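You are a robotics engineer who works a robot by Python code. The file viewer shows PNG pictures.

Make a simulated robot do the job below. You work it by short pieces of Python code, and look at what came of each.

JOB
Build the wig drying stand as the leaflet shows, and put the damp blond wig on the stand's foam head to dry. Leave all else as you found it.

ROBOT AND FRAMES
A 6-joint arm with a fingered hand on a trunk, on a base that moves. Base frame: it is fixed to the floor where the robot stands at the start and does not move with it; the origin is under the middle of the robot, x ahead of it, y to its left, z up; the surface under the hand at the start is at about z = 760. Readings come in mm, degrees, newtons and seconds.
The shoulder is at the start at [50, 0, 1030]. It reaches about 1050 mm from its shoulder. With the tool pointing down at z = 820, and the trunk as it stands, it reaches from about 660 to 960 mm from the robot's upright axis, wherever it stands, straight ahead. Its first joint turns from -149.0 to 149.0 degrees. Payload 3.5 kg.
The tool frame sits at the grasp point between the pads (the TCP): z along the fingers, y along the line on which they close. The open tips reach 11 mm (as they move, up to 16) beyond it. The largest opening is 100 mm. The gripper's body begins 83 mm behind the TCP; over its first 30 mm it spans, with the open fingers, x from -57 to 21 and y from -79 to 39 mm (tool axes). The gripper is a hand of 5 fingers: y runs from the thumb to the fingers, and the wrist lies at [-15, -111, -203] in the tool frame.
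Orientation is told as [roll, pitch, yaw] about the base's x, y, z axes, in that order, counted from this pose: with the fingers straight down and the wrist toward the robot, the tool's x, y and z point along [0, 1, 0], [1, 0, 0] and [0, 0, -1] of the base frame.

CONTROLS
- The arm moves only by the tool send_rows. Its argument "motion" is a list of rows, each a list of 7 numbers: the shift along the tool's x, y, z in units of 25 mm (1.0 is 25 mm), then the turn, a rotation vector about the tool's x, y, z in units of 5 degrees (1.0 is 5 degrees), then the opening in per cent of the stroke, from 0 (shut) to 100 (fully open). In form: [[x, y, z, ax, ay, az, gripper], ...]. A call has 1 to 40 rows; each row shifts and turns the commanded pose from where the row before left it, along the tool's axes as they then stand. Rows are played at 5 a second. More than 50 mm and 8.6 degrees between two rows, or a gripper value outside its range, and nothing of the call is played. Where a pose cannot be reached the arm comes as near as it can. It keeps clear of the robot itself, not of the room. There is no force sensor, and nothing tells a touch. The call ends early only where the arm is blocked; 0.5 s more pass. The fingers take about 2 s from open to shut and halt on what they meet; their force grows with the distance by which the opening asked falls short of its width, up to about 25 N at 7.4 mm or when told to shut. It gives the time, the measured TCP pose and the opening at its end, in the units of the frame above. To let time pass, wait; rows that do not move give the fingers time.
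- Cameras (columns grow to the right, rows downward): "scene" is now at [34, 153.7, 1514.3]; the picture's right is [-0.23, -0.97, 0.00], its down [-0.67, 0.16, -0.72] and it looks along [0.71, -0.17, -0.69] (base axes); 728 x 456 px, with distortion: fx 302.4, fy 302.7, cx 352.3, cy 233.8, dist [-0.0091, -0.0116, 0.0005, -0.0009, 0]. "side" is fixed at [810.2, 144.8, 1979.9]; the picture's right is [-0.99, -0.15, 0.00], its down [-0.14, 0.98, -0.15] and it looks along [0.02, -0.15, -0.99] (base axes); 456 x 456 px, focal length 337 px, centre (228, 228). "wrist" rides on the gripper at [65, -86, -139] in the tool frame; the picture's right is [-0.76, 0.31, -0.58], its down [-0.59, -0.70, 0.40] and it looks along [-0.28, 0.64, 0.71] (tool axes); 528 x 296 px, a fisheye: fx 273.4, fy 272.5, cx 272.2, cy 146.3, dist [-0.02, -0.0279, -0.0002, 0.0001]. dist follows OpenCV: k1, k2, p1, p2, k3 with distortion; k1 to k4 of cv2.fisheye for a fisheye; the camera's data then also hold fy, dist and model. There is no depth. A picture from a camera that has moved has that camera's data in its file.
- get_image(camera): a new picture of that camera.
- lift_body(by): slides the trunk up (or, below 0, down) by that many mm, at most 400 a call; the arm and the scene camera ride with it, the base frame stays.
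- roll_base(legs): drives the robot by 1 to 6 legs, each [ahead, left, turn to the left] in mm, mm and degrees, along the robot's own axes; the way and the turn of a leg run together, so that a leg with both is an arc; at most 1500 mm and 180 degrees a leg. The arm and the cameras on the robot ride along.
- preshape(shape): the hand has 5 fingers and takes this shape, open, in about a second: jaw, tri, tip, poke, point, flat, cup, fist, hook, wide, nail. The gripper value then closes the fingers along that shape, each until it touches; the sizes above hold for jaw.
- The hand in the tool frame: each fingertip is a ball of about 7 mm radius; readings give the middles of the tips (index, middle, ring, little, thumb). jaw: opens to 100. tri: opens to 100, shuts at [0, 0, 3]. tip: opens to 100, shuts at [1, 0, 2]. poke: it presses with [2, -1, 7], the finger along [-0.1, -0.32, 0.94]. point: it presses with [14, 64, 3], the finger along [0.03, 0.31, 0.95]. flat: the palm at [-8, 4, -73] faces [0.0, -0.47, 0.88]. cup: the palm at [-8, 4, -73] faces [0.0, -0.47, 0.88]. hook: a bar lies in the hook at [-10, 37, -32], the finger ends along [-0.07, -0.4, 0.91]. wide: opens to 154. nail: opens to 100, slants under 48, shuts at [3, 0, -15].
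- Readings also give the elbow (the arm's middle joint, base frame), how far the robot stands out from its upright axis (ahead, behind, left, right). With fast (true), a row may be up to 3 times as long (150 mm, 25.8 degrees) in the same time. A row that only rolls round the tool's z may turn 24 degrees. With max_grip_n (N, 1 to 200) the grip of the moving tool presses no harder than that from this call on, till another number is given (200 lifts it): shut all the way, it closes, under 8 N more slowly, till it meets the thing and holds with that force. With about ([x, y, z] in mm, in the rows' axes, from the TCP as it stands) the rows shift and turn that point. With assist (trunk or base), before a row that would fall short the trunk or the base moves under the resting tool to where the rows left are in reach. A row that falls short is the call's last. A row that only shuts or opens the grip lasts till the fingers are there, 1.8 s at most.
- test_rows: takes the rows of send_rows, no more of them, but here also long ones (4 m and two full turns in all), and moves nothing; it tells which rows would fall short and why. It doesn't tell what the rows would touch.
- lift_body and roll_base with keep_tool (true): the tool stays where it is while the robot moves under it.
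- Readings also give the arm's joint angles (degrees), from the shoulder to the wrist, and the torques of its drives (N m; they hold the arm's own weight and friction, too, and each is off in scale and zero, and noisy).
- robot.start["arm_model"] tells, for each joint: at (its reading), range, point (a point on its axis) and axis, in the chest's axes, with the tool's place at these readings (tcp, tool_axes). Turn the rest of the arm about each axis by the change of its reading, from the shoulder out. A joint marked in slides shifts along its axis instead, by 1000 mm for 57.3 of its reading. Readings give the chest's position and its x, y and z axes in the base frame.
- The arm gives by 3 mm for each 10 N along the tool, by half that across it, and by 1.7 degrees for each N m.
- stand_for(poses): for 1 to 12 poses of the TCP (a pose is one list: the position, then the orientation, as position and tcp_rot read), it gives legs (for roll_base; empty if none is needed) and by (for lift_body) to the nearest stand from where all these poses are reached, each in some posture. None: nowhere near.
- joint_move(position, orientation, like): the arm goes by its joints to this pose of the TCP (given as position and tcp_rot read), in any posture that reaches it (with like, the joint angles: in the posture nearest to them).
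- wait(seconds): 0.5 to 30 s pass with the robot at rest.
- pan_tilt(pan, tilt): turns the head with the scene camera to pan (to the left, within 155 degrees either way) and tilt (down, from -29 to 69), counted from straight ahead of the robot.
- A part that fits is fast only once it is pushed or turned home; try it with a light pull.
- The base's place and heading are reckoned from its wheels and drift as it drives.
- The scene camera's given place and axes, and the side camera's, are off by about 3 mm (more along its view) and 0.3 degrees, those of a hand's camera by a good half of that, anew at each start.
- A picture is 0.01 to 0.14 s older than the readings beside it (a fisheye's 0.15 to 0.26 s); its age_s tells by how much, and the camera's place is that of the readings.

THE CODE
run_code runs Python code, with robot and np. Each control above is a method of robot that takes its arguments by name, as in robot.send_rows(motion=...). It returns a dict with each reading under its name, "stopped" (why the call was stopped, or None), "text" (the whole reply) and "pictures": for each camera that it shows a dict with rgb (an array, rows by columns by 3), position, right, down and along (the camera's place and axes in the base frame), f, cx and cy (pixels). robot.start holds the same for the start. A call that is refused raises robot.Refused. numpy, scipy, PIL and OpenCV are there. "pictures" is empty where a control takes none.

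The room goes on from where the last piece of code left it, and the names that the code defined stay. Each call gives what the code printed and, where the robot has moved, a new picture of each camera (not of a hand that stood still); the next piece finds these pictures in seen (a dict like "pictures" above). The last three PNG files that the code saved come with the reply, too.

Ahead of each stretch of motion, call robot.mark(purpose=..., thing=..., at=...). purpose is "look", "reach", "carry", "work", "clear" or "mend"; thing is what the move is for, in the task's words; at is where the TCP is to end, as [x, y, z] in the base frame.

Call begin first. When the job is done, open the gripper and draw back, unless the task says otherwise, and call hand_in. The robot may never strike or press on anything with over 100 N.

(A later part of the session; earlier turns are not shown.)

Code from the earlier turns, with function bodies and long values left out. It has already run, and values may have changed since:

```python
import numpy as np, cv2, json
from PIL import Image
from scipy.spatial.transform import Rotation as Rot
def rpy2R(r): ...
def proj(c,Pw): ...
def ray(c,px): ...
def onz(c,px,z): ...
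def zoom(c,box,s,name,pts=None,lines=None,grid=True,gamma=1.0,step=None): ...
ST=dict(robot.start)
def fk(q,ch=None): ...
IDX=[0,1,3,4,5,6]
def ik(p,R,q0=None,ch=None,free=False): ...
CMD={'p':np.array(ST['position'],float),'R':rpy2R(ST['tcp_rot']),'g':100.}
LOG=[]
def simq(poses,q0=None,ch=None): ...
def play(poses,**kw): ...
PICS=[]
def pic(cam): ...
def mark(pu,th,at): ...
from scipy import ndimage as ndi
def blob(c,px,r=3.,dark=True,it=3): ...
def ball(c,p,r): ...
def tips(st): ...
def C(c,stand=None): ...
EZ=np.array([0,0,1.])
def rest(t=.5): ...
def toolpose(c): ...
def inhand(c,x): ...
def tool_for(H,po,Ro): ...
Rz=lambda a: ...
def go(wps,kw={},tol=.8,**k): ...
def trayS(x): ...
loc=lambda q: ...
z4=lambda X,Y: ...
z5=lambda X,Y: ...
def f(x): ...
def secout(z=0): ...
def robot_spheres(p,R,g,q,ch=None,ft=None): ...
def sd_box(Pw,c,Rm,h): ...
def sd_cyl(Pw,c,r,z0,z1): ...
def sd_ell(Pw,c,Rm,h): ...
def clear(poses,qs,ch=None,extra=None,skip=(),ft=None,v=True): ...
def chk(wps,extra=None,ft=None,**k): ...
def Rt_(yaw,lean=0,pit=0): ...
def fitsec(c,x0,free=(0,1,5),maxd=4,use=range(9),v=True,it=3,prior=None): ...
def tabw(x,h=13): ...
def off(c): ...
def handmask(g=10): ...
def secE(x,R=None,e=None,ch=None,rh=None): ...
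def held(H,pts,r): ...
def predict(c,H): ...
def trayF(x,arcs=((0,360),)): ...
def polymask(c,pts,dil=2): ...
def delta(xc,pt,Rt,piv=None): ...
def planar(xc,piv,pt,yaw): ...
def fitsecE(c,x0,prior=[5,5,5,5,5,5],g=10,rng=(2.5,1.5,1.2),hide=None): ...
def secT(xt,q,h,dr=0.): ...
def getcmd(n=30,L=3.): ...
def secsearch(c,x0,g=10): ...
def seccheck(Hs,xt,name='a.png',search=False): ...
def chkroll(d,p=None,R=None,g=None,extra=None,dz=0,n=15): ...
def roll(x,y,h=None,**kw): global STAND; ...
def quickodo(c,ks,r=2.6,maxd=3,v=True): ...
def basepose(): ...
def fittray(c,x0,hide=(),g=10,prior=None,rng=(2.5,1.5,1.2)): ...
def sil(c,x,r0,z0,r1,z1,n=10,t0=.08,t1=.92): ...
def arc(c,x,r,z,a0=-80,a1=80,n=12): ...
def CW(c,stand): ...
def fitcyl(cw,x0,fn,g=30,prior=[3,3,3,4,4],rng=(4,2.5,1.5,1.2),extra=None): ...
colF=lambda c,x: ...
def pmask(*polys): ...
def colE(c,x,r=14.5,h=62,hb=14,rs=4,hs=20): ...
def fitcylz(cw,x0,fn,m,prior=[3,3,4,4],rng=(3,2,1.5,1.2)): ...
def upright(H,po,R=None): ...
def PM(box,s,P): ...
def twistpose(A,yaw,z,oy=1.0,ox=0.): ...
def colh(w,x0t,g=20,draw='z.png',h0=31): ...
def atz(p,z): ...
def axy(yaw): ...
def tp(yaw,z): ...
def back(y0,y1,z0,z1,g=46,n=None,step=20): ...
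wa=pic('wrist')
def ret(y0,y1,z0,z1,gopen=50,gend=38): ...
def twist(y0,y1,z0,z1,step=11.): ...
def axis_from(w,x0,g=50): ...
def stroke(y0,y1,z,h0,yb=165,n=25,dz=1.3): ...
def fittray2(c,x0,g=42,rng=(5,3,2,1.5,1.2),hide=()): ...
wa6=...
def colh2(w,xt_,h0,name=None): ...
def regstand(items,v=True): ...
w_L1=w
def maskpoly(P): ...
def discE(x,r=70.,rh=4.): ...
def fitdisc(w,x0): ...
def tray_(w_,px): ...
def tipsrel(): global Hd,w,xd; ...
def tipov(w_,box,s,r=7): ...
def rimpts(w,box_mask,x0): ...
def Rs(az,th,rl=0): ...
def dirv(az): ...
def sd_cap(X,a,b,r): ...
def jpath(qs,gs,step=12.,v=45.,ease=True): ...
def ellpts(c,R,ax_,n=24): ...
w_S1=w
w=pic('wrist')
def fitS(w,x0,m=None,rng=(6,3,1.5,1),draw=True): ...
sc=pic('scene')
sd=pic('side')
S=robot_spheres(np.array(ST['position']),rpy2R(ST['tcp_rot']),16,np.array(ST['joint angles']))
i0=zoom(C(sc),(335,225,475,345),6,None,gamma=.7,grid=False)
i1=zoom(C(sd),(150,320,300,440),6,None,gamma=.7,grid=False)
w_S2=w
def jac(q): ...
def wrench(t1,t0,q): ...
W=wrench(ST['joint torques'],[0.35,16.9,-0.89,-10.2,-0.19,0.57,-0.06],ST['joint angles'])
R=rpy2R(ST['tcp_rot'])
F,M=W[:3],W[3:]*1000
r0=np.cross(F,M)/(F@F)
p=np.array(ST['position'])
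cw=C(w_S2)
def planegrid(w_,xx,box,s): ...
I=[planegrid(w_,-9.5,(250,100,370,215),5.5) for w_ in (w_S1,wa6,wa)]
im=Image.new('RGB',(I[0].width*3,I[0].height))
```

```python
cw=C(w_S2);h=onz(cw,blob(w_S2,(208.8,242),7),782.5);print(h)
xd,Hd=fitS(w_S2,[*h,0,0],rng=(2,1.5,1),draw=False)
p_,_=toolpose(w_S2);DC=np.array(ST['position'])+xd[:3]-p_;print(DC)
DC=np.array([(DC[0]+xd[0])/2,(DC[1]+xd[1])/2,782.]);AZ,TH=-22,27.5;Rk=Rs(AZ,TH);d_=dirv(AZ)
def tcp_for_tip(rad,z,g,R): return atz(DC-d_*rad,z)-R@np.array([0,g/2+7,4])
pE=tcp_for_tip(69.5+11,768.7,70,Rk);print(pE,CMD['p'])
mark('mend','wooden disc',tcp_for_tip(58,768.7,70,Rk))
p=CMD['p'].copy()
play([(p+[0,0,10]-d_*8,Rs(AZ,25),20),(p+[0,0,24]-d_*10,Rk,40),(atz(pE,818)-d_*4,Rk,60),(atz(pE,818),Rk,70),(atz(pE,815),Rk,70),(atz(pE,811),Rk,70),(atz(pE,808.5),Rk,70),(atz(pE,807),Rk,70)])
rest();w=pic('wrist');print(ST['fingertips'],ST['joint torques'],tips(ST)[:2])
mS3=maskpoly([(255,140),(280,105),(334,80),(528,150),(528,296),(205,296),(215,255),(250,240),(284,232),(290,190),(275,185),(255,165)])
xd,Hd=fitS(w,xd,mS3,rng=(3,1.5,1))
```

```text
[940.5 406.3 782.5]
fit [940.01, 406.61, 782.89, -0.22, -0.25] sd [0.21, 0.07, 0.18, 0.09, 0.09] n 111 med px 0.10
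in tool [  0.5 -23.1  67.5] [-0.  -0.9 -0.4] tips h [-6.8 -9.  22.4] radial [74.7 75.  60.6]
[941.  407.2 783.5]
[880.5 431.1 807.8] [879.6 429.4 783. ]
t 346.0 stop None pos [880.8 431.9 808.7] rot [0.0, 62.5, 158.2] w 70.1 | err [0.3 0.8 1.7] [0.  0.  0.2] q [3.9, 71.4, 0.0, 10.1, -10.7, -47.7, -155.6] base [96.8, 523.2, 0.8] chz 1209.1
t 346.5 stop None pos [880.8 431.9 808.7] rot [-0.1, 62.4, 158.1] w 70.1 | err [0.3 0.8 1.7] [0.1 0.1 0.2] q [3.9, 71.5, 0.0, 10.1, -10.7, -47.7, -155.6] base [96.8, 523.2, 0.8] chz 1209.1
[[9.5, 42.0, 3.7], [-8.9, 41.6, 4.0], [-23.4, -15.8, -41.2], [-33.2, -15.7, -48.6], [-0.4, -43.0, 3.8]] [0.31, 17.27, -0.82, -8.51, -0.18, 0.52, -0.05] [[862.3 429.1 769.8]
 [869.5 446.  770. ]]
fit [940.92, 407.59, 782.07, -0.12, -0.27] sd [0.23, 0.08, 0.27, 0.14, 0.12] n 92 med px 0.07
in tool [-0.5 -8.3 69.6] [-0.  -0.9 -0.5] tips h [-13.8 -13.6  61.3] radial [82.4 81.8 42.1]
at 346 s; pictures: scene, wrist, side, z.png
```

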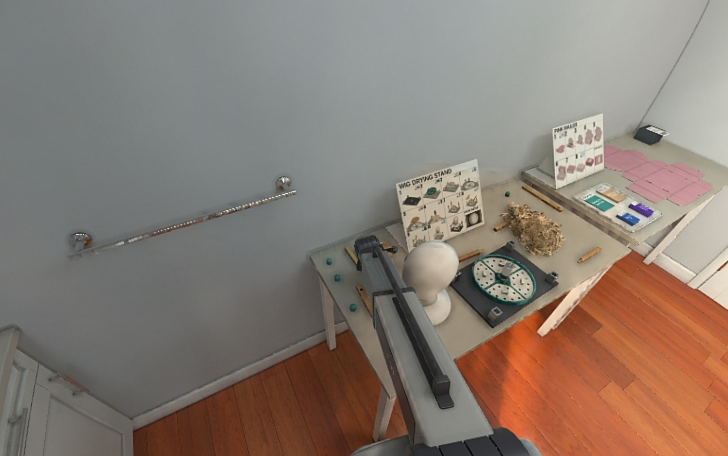

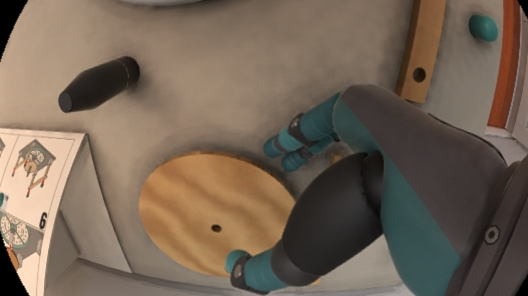

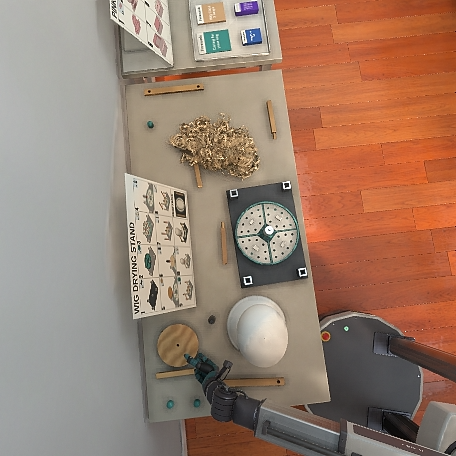

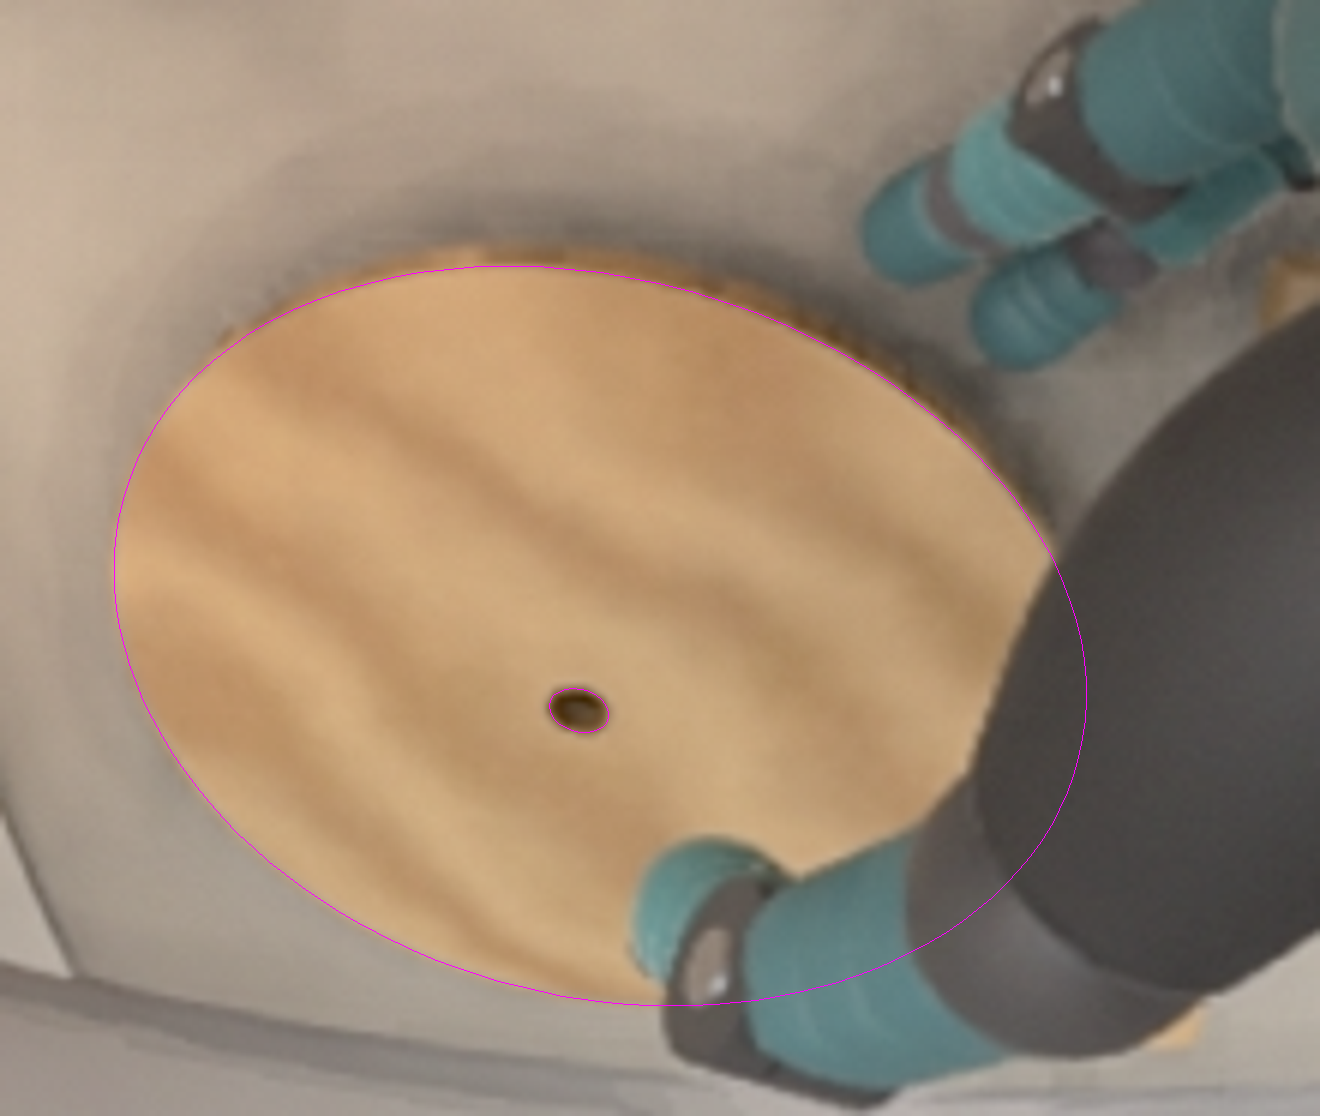

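```python
p=CMD['p'].copy()
play([(p+d_*t+[0,0,.3],Rk,70) for t in (2,6,11,16,20,23,24)])
rest();w=pic('wrist');print(ST['fingertips'],ST['joint torques'],tips(ST)[:2])
xd,Hd=fitS(w,xd,mS3,rng=(3,1.5,1))
```

```text
t 348.1 stop None pos [903.9 422.1 808.6] rot [-0.1, 62.4, 158.1] w 70.2 | err [ 1.1 -0.   1.3] [0.1 0.1 0.2] q [4.6, 72.1, 0.0, 11.4, -10.2, -48.3, -156.8] base [96.8, 523.2, 0.8] chz 1209.1
t 348.6 stop None pos [903.8 422.  808.6] rot [-0.1, 62.4, 158.1] w 70.2 | err [ 1.  -0.1  1.3] [0.1 0.1 0.2] q [4.6, 72.1, 0.0, 11.3, -10.2, -48.3, -156.7] base [96.8, 523.2, 0.8] chz 1209.1
[[9.5, 42.0, 3.7], [-8.9, 41.6, 4.0], [-23.4, -15.8, -41.2], [-33.2, -15.7, -48.6], [-0.4, -43.0, 3.8]] [0.32, 17.83, -0.84, -7.9, -0.21, 0.66, -0.07] [[885.3 419.2 769.7]
 [892.5 436.1 769.9]]
fit [938.2, 409.41, 786.24, 4.54, -0.59] sd [1.03, 0.33, 1.79, 0.66, 0.62] n 20 med px 0.14
in tool [-3.   0.8 43.5] [ 0.1 -0.9 -0.4] tips h [-18.2 -19.4  56.9] radial [55.7 53.7 16.1]
at 349 s; pictures: scene, wrist, side, z.png
```

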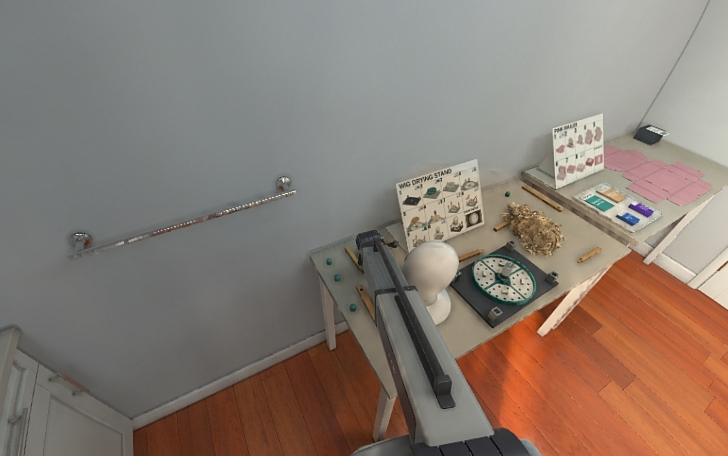

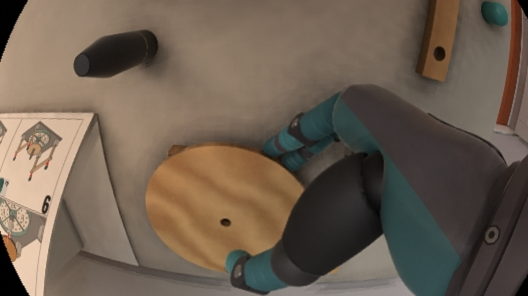

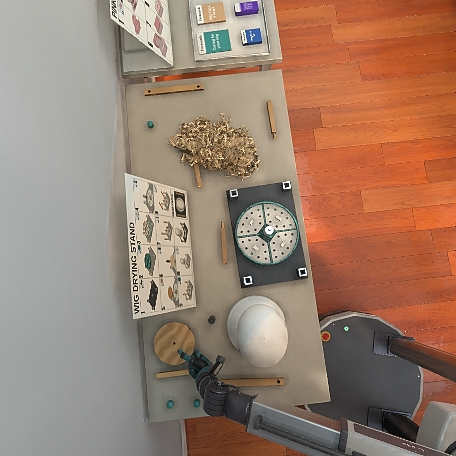

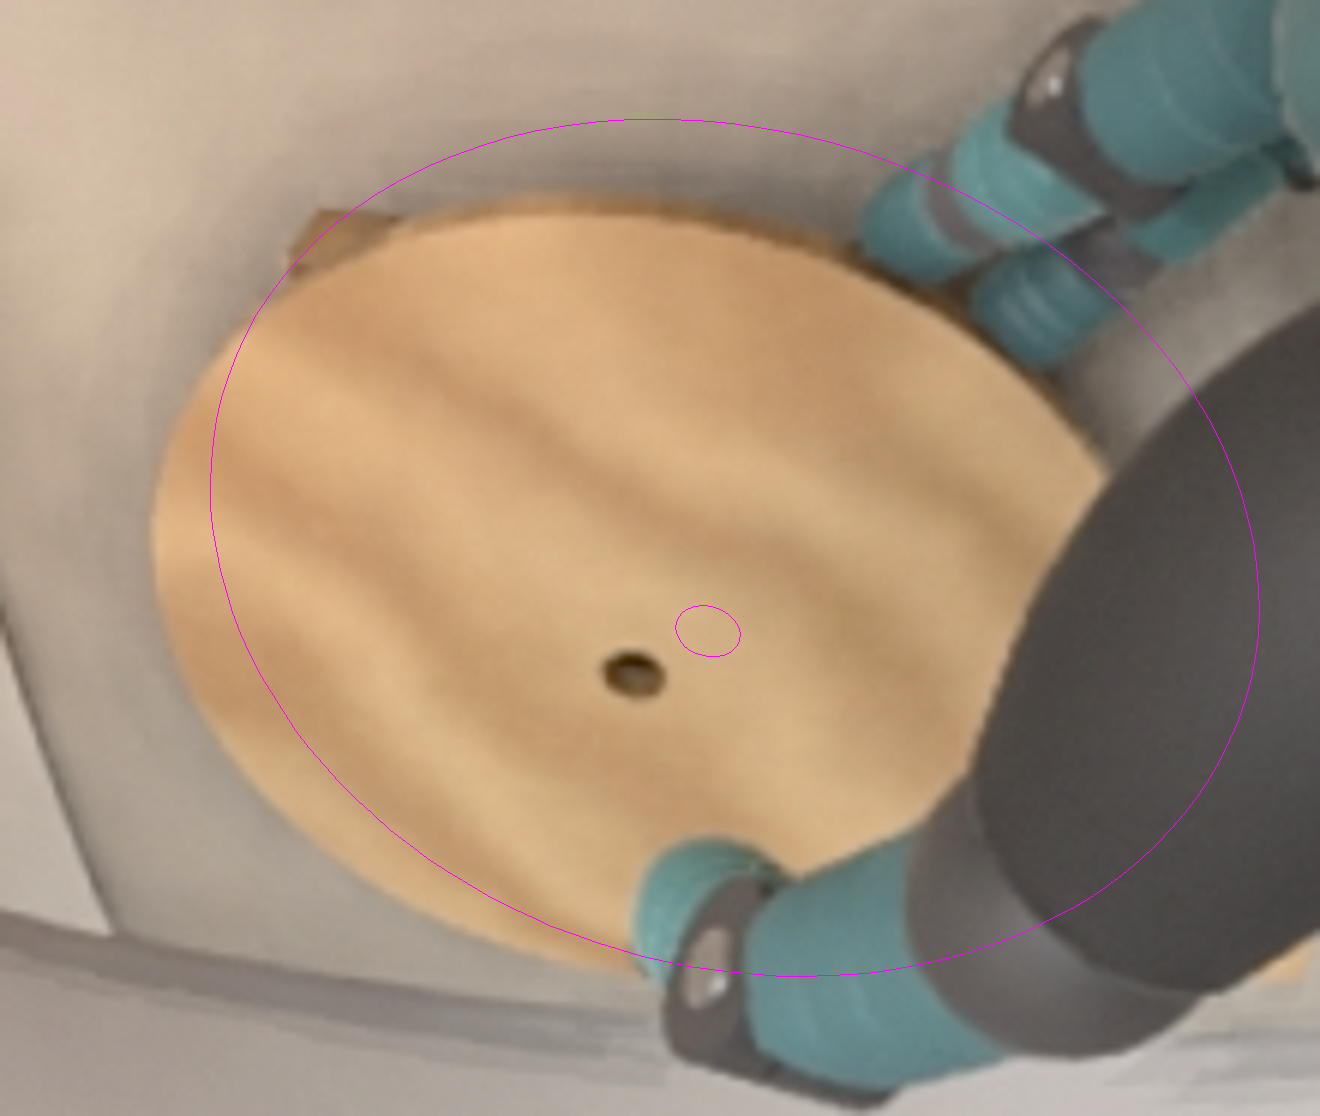

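```python
w_S3=w;cw=C(w);h=onz(cw,blob(w,(225.2,222.2),7),782.3);print(h)
xd,Hd=fitS(w,[*h,0,0],mS3,rng=(2,1.5,1),draw=False)
print([onz(cw,p,776).round(1) for p in ((173,144.5),(186,146),(168,152.5))])
p_,R_=toolpose(w);T=p_+np.array(ST['fingertips'])[:2]@R_.T
zoom(cw,(150,120,320,200),10,'z.png',gamma=.6,grid=True,lines=[ball(cw,t,7) for t in T])
```

```text
[952.6 402.3 782.3]
fit [953.23, 402.56, 782.07, -0.29, 0.45] sd [0.2, 0.07, 0.25, 0.15, 0.12] n 85 med px 0.07
in tool [-2.3 -3.2 60. ] [-0.  -0.9 -0.5] tips h [-14.4 -14.1  61.1] radial [71.7 70.6 31.8]
[array([901.3, 348.6, 776. ]), array([899.1, 358.4, 776. ]), array([909.2, 345.8, 776. ])]
at 349 s; pictures: z.png
```

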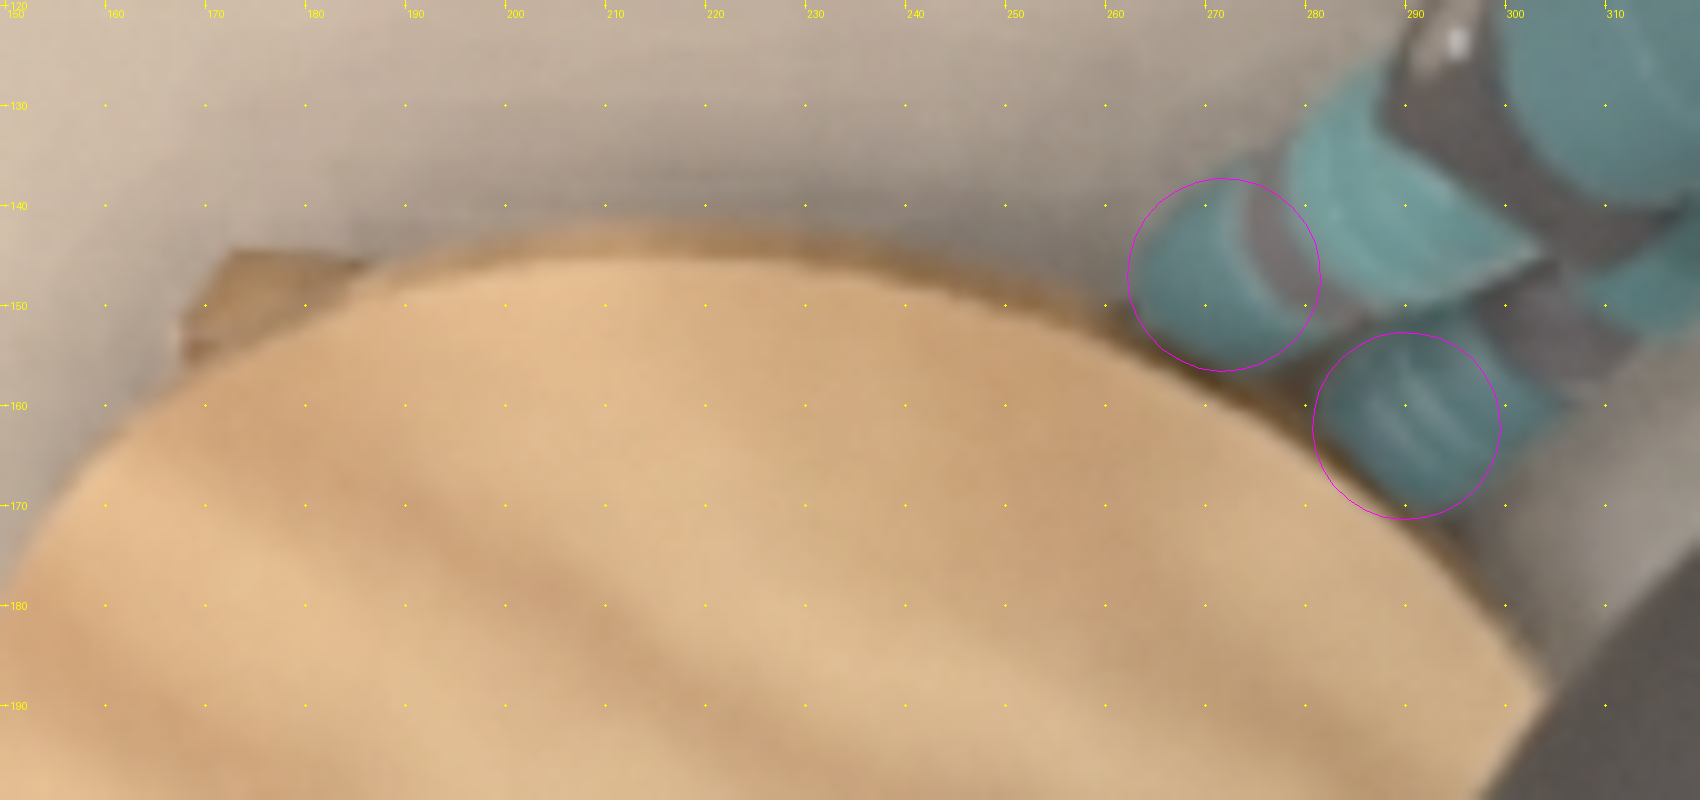

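```python
w_S2b=PICS[-2]
def unwarp(w_,x,n=420,R=75):
    cw=C(w_);g=np.linspace(-R,R,n);X,Y=np.meshgrid(g,g);P=np.c_[x[0]-Y.ravel(),x[1]-X.ravel(),np.full(n*n,x[2])];q=proj(cw,P)
    im=np.stack([ndi.map_coordinates(cw['rgb'][...,k].astype(float),[q[:,1],q[:,0]],order=1).reshape(n,n) for k in range(3)],-1);return Image.fromarray(np.clip((im-60)*1.6,0,255).astype(np.uint8))
I=[unwarp(w_L1,[945.2,402.5,781.5]),unwarp(w_S1,[931.2,409.4,782.3]),unwarp(w_S2b,[940.9,407.6,782.1]),unwarp(w_S3,[953.2,402.6,782.1])]
im=Image.new('RGB',(1680,420+560))
for k,a_ in enumerate(I):im.paste(a_,(420*k,0))
im.paste(zoom(w_S2b,(240,135,320,205),8,None,gamma=.45,grid=False),(0,420));im.paste(zoom(w_S3,(240,125,320,195),8,None,gamma=.45,grid=False),(660,420))
im.save('z.png')
```

```text
at 349 s; pictures: z.png
```

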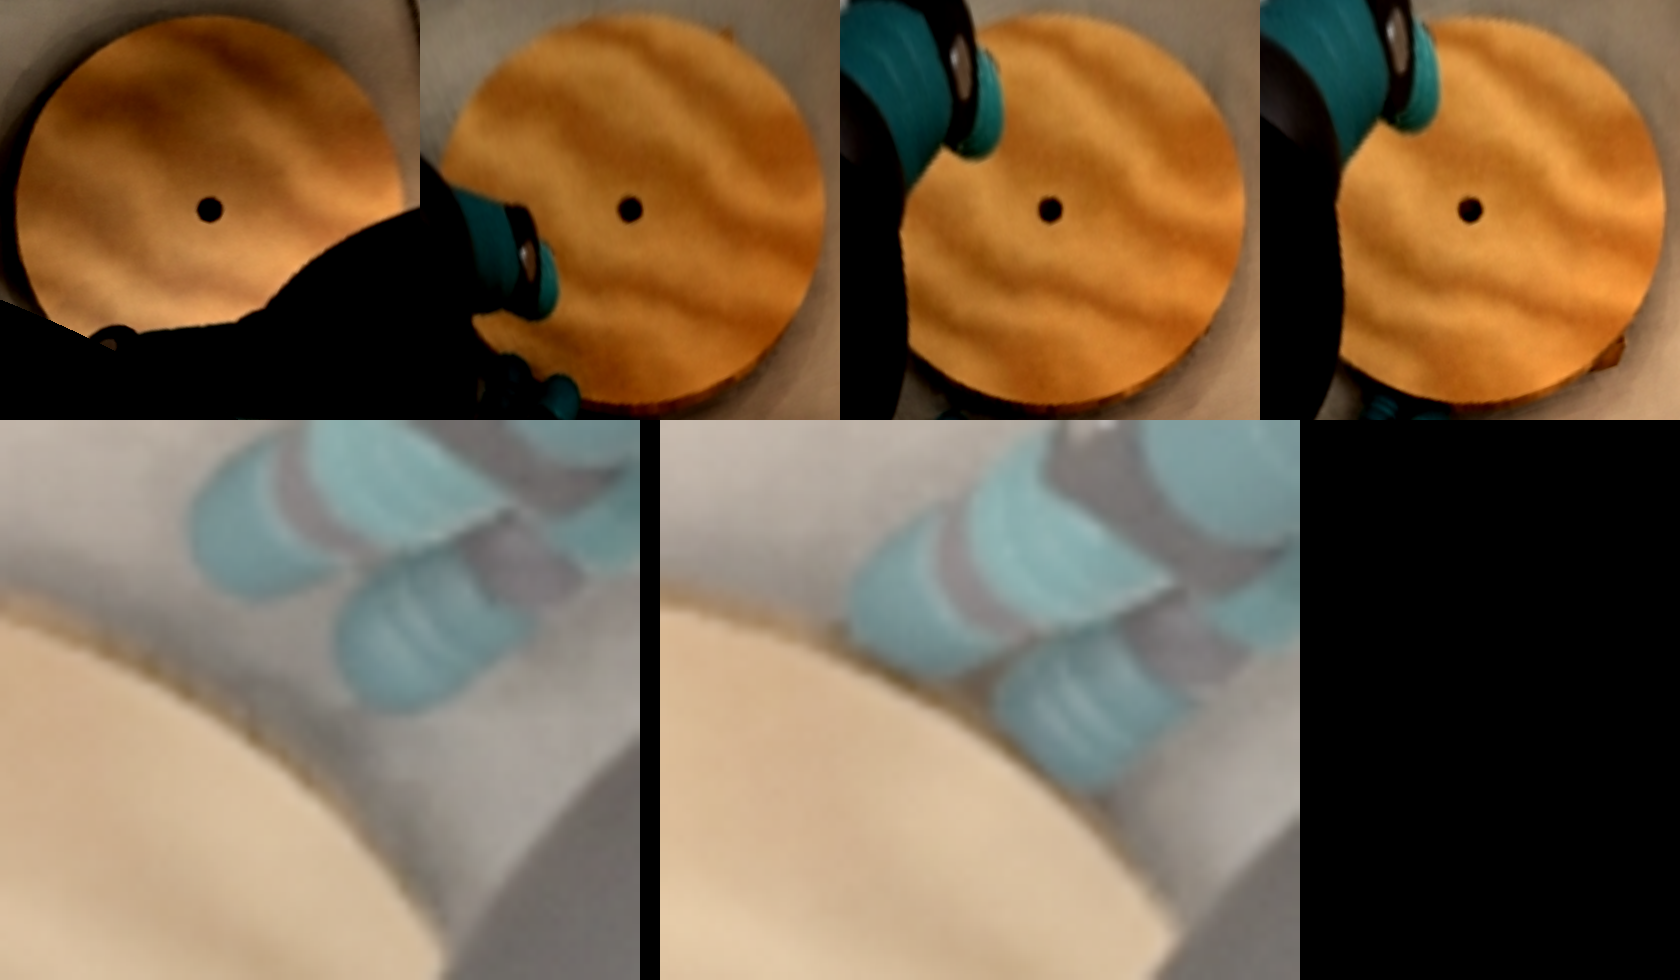

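```python
p_,_=toolpose(w_S3);DC=np.array(ST['position'])+xd[:3]-p_;print(DC,xd[:3])
DC=atz((DC+xd[:3])/2,782.5)
ub=dirv(13.2);vb=dirv(103.2);B0=np.array([946.2,399,0])+(DC-xd[:3])*[1,1,0]
for az in (-18,-22,-26):
  for ang in (180,185,190):
    R=Rs(az,27.5);tipf=atz(DC+dirv(ang)*57,768.5);out=[]
    for t in (-22,0):
        p=tipf+dirv(az)*t-R@np.array([0,42,4]);q,e=ik(p,R);b=clear([(p,R,70)],[q],v=False);out.append({k:v[0] for k,v in b.items() if v[0]<40 and k!='table'})
    T=[tipf+R@np.array([sx,0,0]) for sx in (9,-9)]
    print(az,ang,out,'du,dv,rad',[(round((t-B0)@ub),round((t-B0)@vb),round(np.linalg.norm((t-DC)[:2]))) for t in T])
```

```text
[955.4 403.7 783.6] [953.2 402.6 782.1]
-18 180 [{'head': 30, 'postA': 34}, {'head': 36, 'postA': 35}] du,dv,rad [(-53, 7, 60), (-43, 23, 55)]
-18 185 [{'head': 28, 'postA': 38}, {'head': 32, 'postA': 37}] du,dv,rad [(-53, 2, 61), (-44, 18, 54)]
-18 190 [{'head': 27}, {'head': 29, 'postA': 39}] du,dv,rad [(-54, -3, 62), (-45, 13, 53)]
-22 180 [{'head': 31, 'postA': 32}, {'postA': 33}] du,dv,rad [(-53, 8, 61), (-43, 22, 54)]
-22 185 [{'head': 29, 'postA': 35}, {'head': 37, 'postA': 36}] du,dv,rad [(-54, 3, 62), (-44, 17, 54)]
-22 190 [{'head': 28, 'postA': 37}, {'head': 34, 'postA': 38}] du,dv,rad [(-54, -2, 62), (-44, 12, 53)]
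-26 180 [{'head': 33, 'postA': 29}, {'postA': 32}] du,dv,rad [(-54, 8, 61), (-42, 22, 54)]
-26 185 [{'head': 31, 'postA': 32}, {'postA': 35}] du,dv,rad [(-54, 3, 62), (-43, 17, 53)]
-26 190 [{'head': 29, 'postA': 34}, {'head': 37, 'postA': 37}] du,dv,rad [(-55, -2, 63), (-44, 12, 52)]
at 349 s; pictures: none, as the robot has not moved
```

```python
AZ=-18;Rk=Rs(AZ,27.5);d_=dirv(AZ)
tipf=atz(DC+dirv(187)*56,768.5);pF=tipf-Rk@np.array([0,42,4]);pE=pF-d_*27;print(pE,pF,CMD['p'])
p=CMD['p'].copy()
go([(p-dirv(-22)*16+[0,0,2],Rs(-21,27.5),70),(atz(pE,809)-d_*4,Rk,70),(atz(pE,804.8),Rk,70)],v=9,w=2,blend=6)
rest();w=pic('wrist');print(ST['fingertips'],ST['joint torques'],tips(ST)[:2])
xd,Hd=fitS(w,xd,mS3,rng=(2,1.5,1),draw=False)
zoom(w,(150,110,350,240),8,'z.png',gamma=.55,grid=True)
```

```text
[888.1 399.8 807.6] [913.8 391.4 807.6] [902.8 422.1 807.3]
t 350.5 stop None pos [887.3 398.8 806.3] rot [0.2, 62.6, 161.8] w 70.1 | err [-0.8 -1.   1.5] [-0.1 -0.1 -0.4] q [7.4, 71.5, 0.0, 10.5, -7.0, -46.6, -164.6] base [96.8, 523.2, 0.8] chz 1209.1
t 351.0 stop None pos [887.3 398.8 806.4] rot [0.2, 62.6, 161.8] w 70.0 | err [-0.8 -1.   1.6] [-0.1 -0.1 -0.4] q [7.4, 71.5, 0.0, 10.5, -7.0, -46.6, -164.5] base [96.8, 523.2, 0.8] chz 1209.1
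[[7.6, 41.3, 3.5], [-8.9, 41.6, 4.0], [-23.4, -15.8, -41.2], [-33.2, -15.7, -48.6], [-0.4, -43.0, 3.8]] [0.1, 16.37, -0.89, -8.46, -0.05, 0.43, -0.03] [[869.8 396.5 768.1]
 [875.3 412.1 767.6]]
fit [955.12, 402.69, 782.62, -0.12, -0.24] sd [0.29, 0.06, 0.32, 0.17, 0.14] n 70 med px 0.07
in tool [-24.8  -7.9  65.9] [-0.  -0.9 -0.5] tips h [-14.8 -15.3  59.8] radial [84.5 79.4 45.8]
at 351 s; pictures: scene, wrist, side, z.png
```

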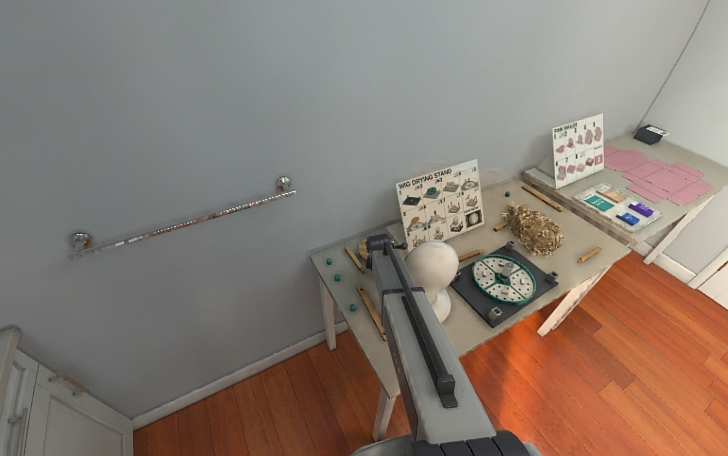

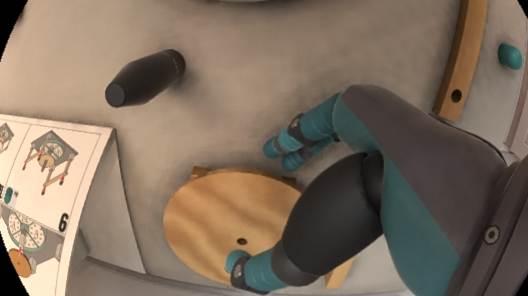

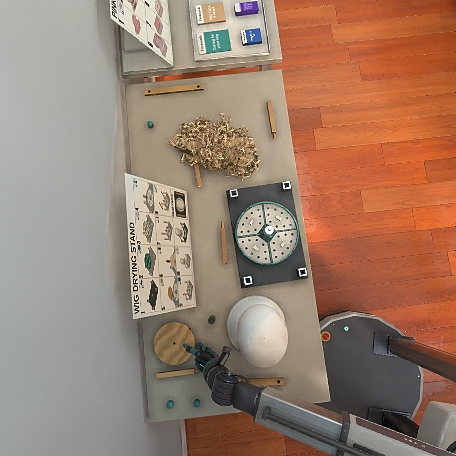

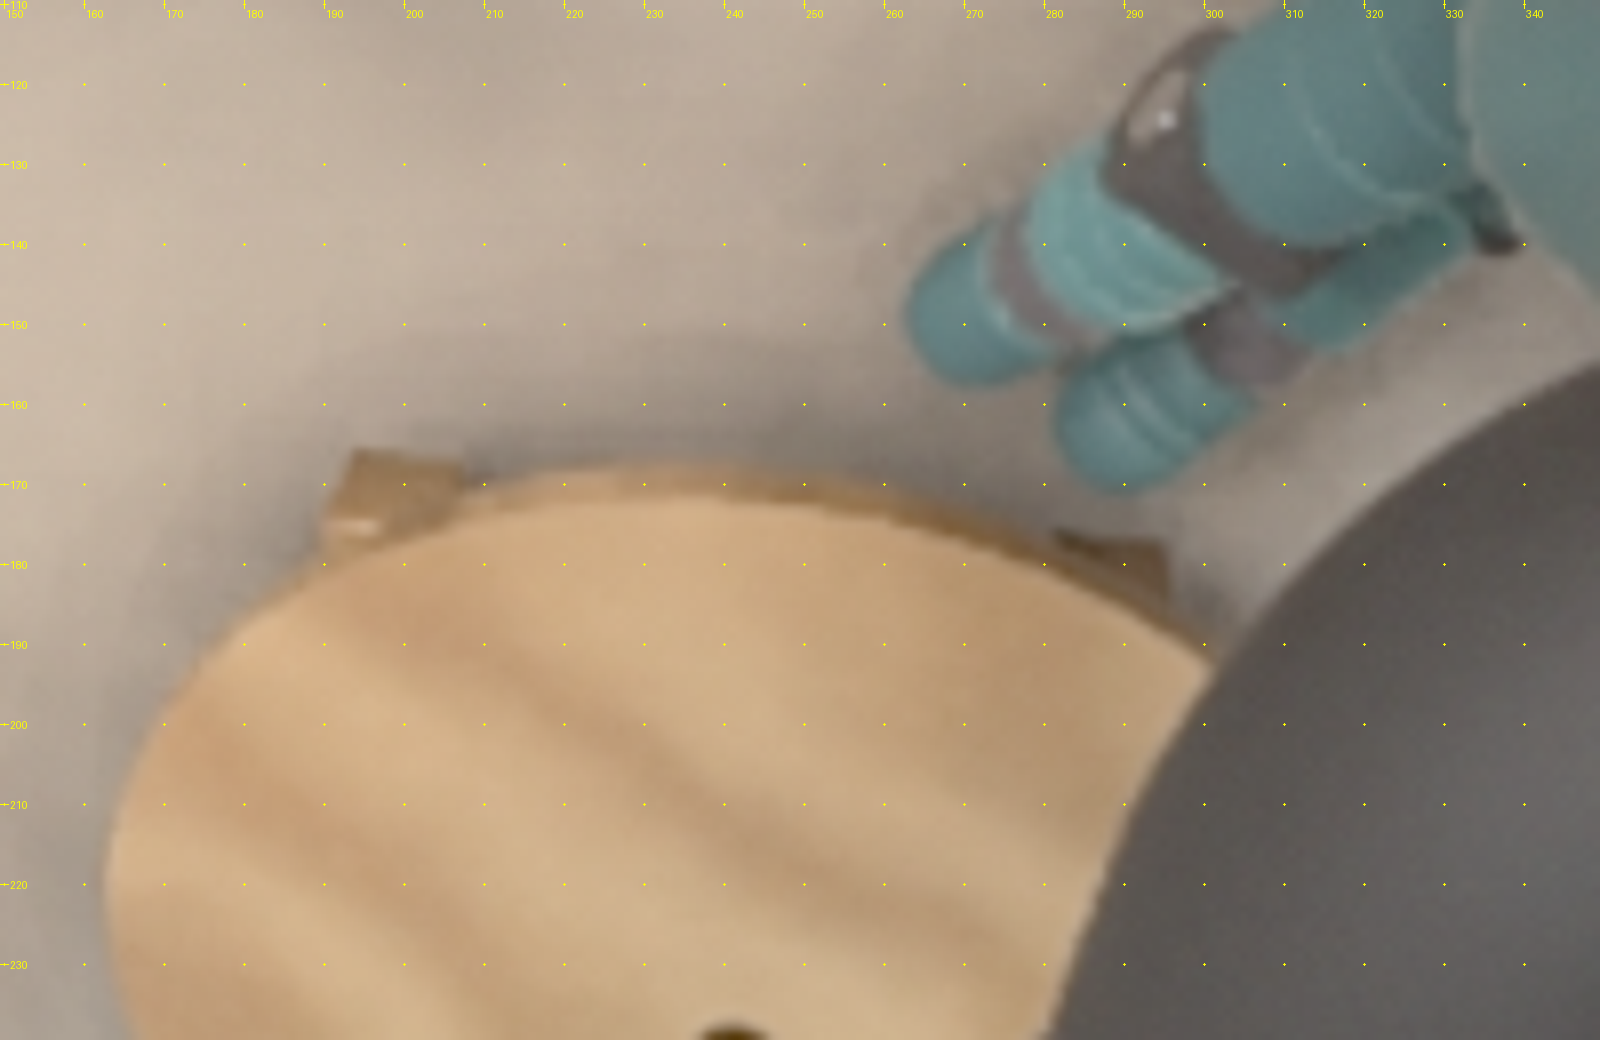

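```python
w_S4=w;cw=C(w);p_,R_=toolpose(w);T=p_+np.array(ST['fingertips'])[:2]@R_.T;print('tips',T)
zt=T[:,2].mean()-6.7;print('table',zt,'disc top',xd[2])
B=[onz(cw,p,zt) for p in ((193.5,165.7),(207.5,167.5),(281,175.5),(294.5,177.7))];print(np.round(B,1))
o,d=ray(cw,(190,174.8));n=np.cross(EZ,(B[1]-B[0]));P=o+d*((B[0]-o)@n)/(d@n);print('batten top',P)
for t in T:
    print([(round((b-t)@d_,1),round((b-t)@np.cross(EZ,d_),1)) for b in B])
```

```text
tips [[870.9 396.7 767.5]
 [876.4 412.2 767. ]]
table 760.5475527408757 disc top 782.6173275927875
[[913.2 344.4 760.5]
 [910.  355.7 760.5]
 [893.6 412.4 760.5]
 [891.4 423.2 760.5]]
batten top [912.9 345.2 774.2]
[(np.float64(56.4), np.float64(-36.6)), (np.float64(49.9), np.float64(-26.9)), (np.float64(16.8), np.float64(22.0)), (np.float64(11.3), np.float64(31.6))]
[(np.float64(55.9), np.float64(-53.1)), (np.float64(49.4), np.float64(-43.4)), (np.float64(16.3), np.float64(5.5)), (np.float64(10.9), np.float64(15.1))]
at 351 s; pictures: none, as the robot has not moved
```

```python
p=CMD['p'].copy();lf=np.cross(EZ,d_)
play([(p+d_*t-lf*s_+[0,0,dz],Rk,70) for t,s_,dz in ((1,1.5,0),(4,3.5,0),(8,4,0),(13,4,-.2),(18,4,-.3),(23,4,-.3),(27,4,-.3),(29,4,-.3))])
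rest();w=pic('wrist');print(ST['fingertips'],ST['joint torques'],tips(ST)[:2])
cw=C(w);q=proj(cw,[xd[:3]])[0];print(q)
zoom(w,(150,100,350,260),7,'z.png',gamma=.55,grid=True)
```

```text
t 352.9 stop None pos [911.8 387.  806.4] rot [0.1, 62.4, 161.7] w 69.8 | err [-2.6  0.   1.9] [-0.   0.1 -0.4] q [8.1, 72.2, 0.0, 12.0, -6.4, -47.5, -165.7] base [96.8, 523.2, 0.8] chz 1208.6
t 353.4 stop None pos [911.8 386.9 806.4] rot [0.1, 62.4, 161.7] w 69.8 | err [-2.6 -0.1  1.9] [-0.   0.1 -0.4] q [8.2, 72.2, 0.0, 12.0, -6.4, -47.5, -165.7] base [96.8, 523.2, 0.8] chz 1208.5
[[9.2, 41.6, 4.0], [-8.9, 41.6, 4.0], [-23.4, -15.8, -41.2], [-33.2, -15.7, -48.6], [-0.4, -43.0, 3.8]] [0.4, 15.52, -0.85, -5.09, 0.01, 0.56, -0.06] [[894.  383.1 767.7]
 [899.7 400.3 767.7]]
[263.6 229.4]
at 353 s; pictures: scene, wrist, side, z.png
```

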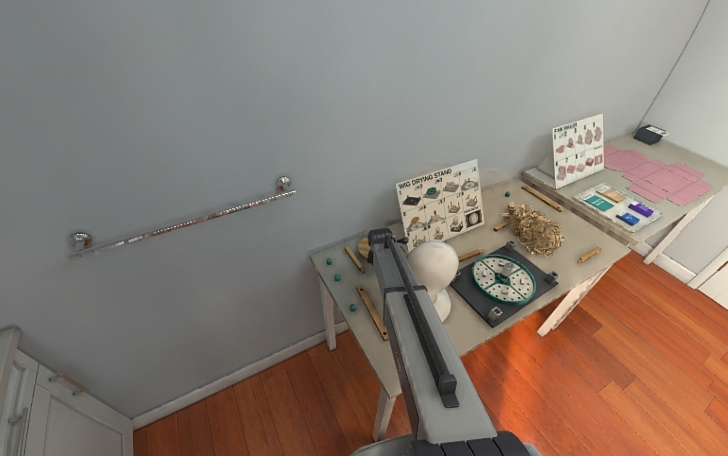

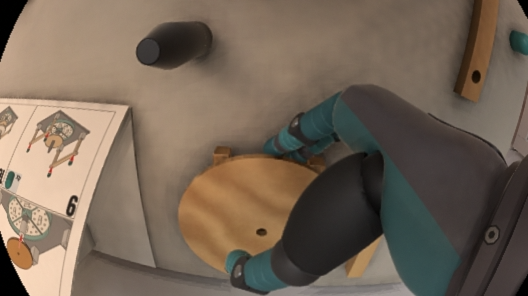

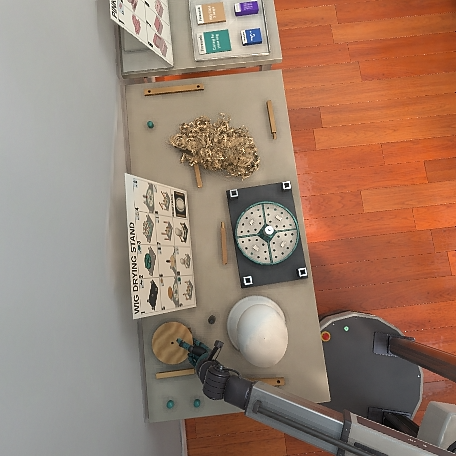

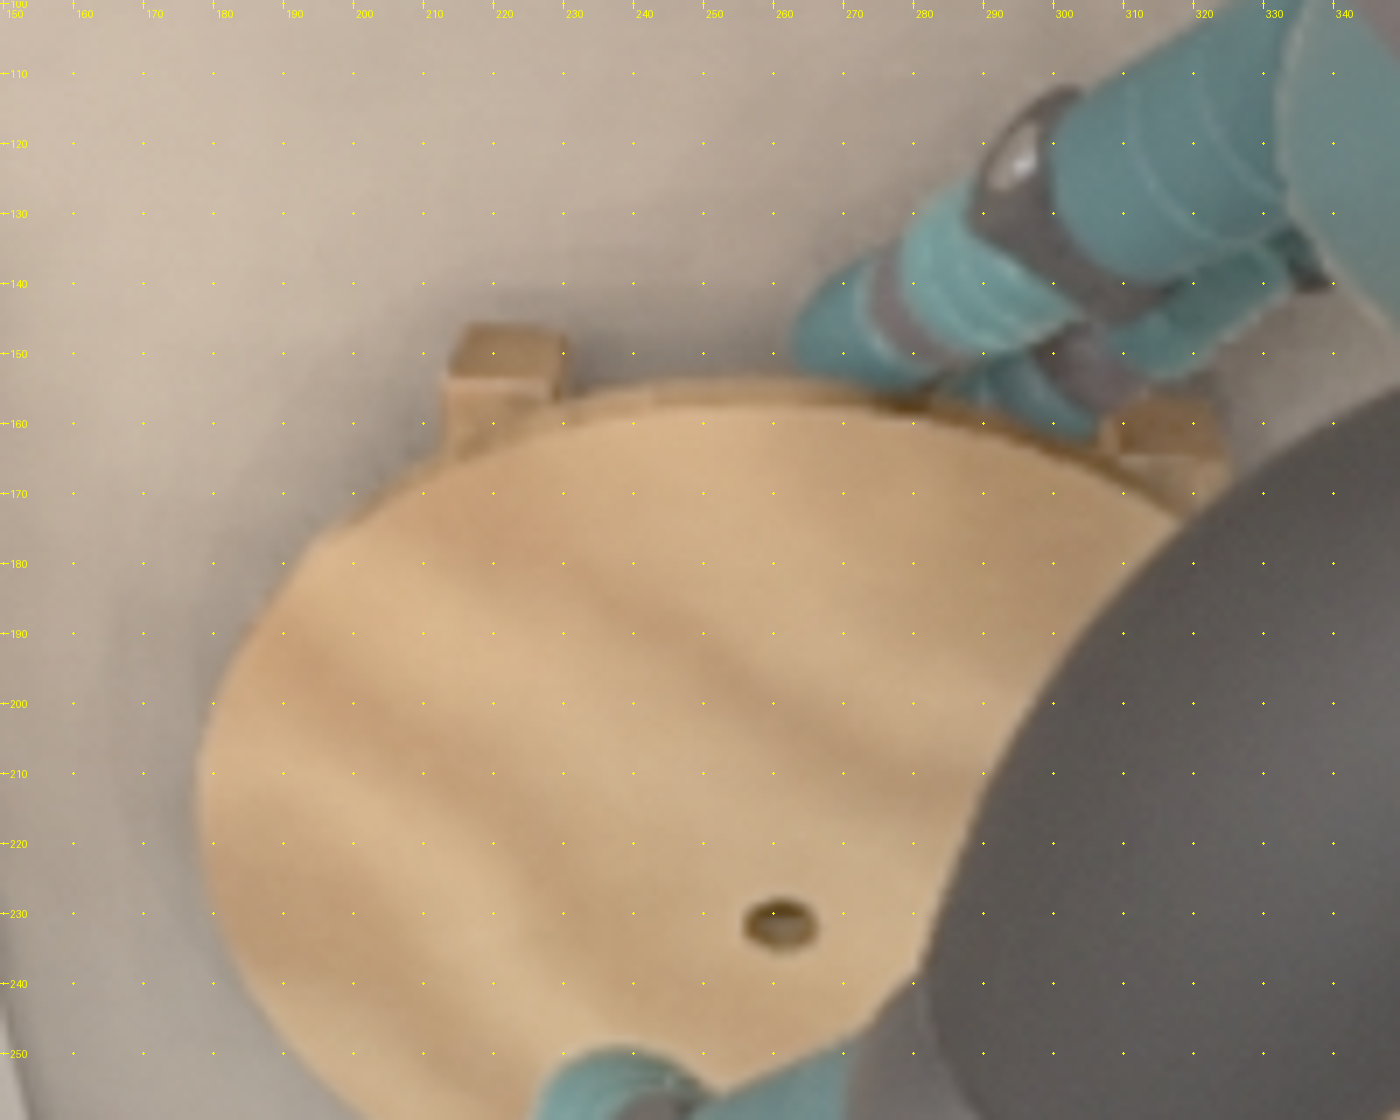

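```python
w_S5=w;h=onz(cw,blob(w,(261,231.5),7),782.6);print(h)
mS4=maskpoly([(258,130),(280,105),(334,80),(528,150),(528,296),(205,296),(222,250),(250,245),(278,235),(288,200),(312,175),(306,160),(284,156),(260,154)])
xd,Hd=fitS(w,[*h,0,0],mS4,rng=(2,1.5,1),draw=True)
```

```text
[958.2 401.6 782.6]
fit [958.79, 402.01, 782.29, -0.29, 0.62] sd [0.22, 0.05, 0.26, 0.16, 0.15] n 79 med px 0.08
in tool [-29.5   1.1  47.6] [-0.  -0.9 -0.5] tips h [-16.3 -16.2  59.1] radial [69.1 60.9 35. ]
at 353 s; pictures: z.png
```

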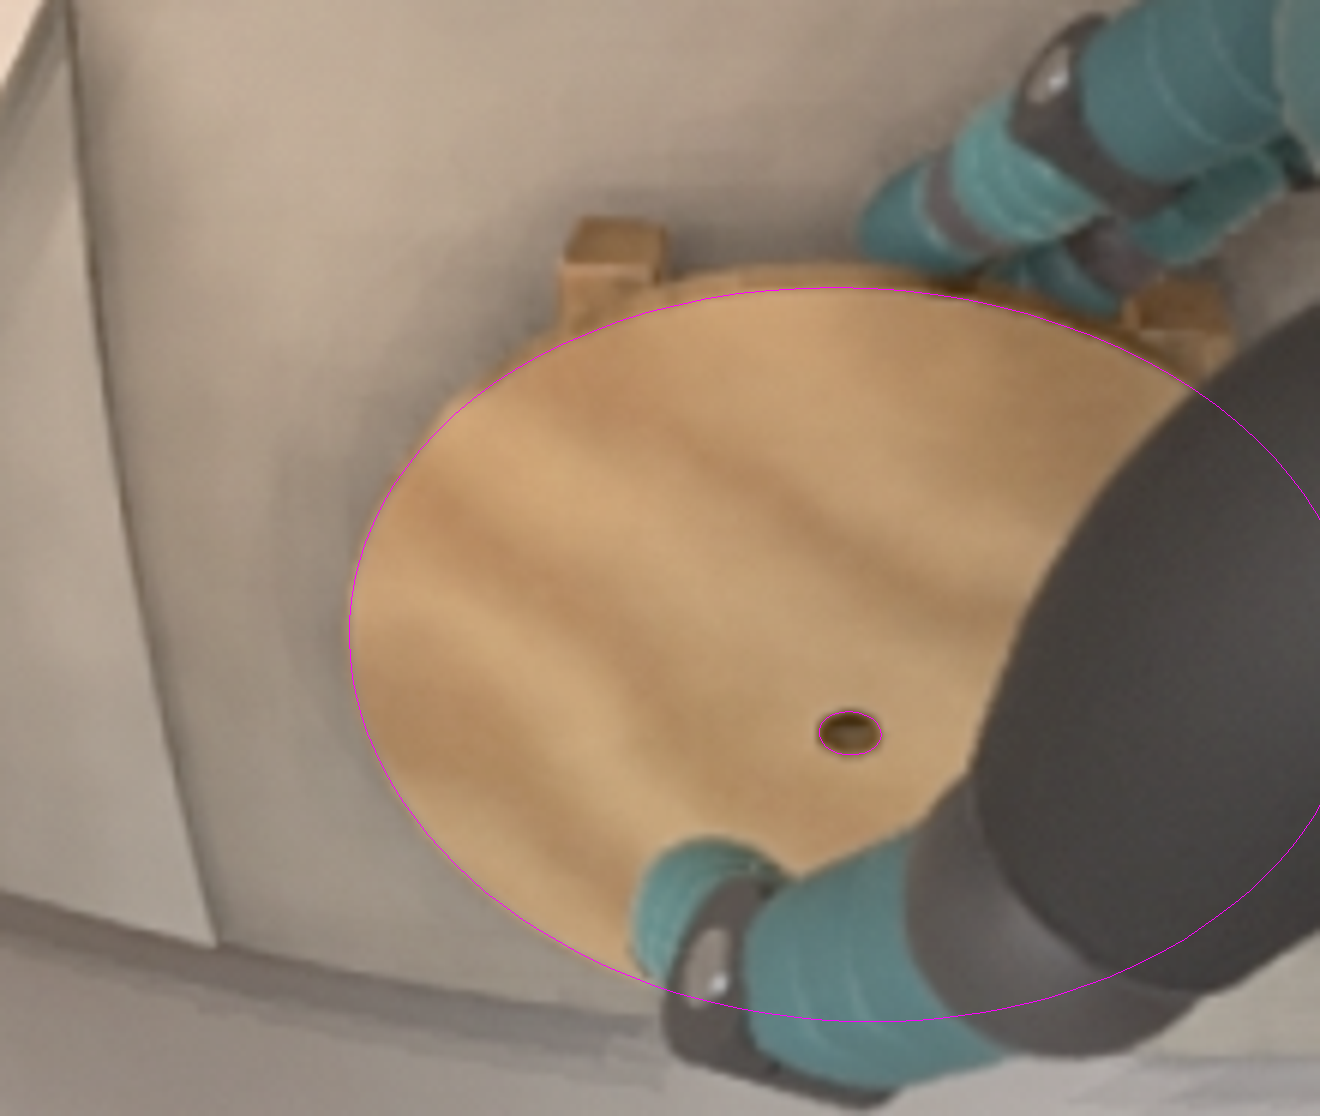

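```python
p=CMD['p'].copy();R2=Rs(-16,27.5)
mark('reach','wooden disc',p+lf*14)
rows=[(p+d_*1.5,Rk,70),(p+d_*3,Rs(-17,27.5),66),(p+d_*3+[0,0,.5],R2,58),(p+d_*3+[0,0,1],R2,48),(p+d_*3+[0,0,1.5]+lf*1,R2,38),(p+d_*3+[0,0,1.5]+lf*6,R2,30),(p+d_*3+[0,0,1.5]+lf*12,R2,24),(p+d_*3+[0,0,1.5]+lf*17,R2,20)]
qs,e=simq(rows);print(qs[-1],e.max())
play(rows,max_grip_n=15)
rest();w=pic('wrist');print(ST['fingertips'],ST['joint torques'])
zoom(w,(150,100,350,290),6,'z.png',gamma=.55,grid=True)
```

```text
[   7.1   72.3    0.    12.3   -5.8  -47.3 -167.2] 2.3041400712114418e-11
t 355.7 stop None pos [921.6 400.5 805.4] rot [0.4, 62.7, 163.8] w 23.1 | err [-1.  -1.7 -0.6] [-0.2 -0.1 -0.6] q [7.2, 72.2, 0.0, 12.2, -6.1, -47.0, -166.9] base [96.8, 523.2, 0.8] chz 1210.1
t 356.2 stop None pos [921.6 400.4 805.4] rot [0.4, 62.7, 163.8] w 18.7 | err [-1.  -1.8 -0.6] [-0.2 -0.1 -0.6] q [7.2, 72.2, 0.0, 12.2, -6.0, -47.0, -166.9] base [96.8, 523.2, 0.8] chz 1210.1
[[9.1, 17.9, 4.2], [-8.6, 18.4, 3.8], [-24.2, -15.5, -41.0], [-33.2, -16.4, -50.1], [-0.9, -18.9, 2.9]] [0.39, 18.23, -0.83, -8.61, -0.09, 0.61, -0.07]
at 356 s; pictures: scene, wrist, side, z.png
```

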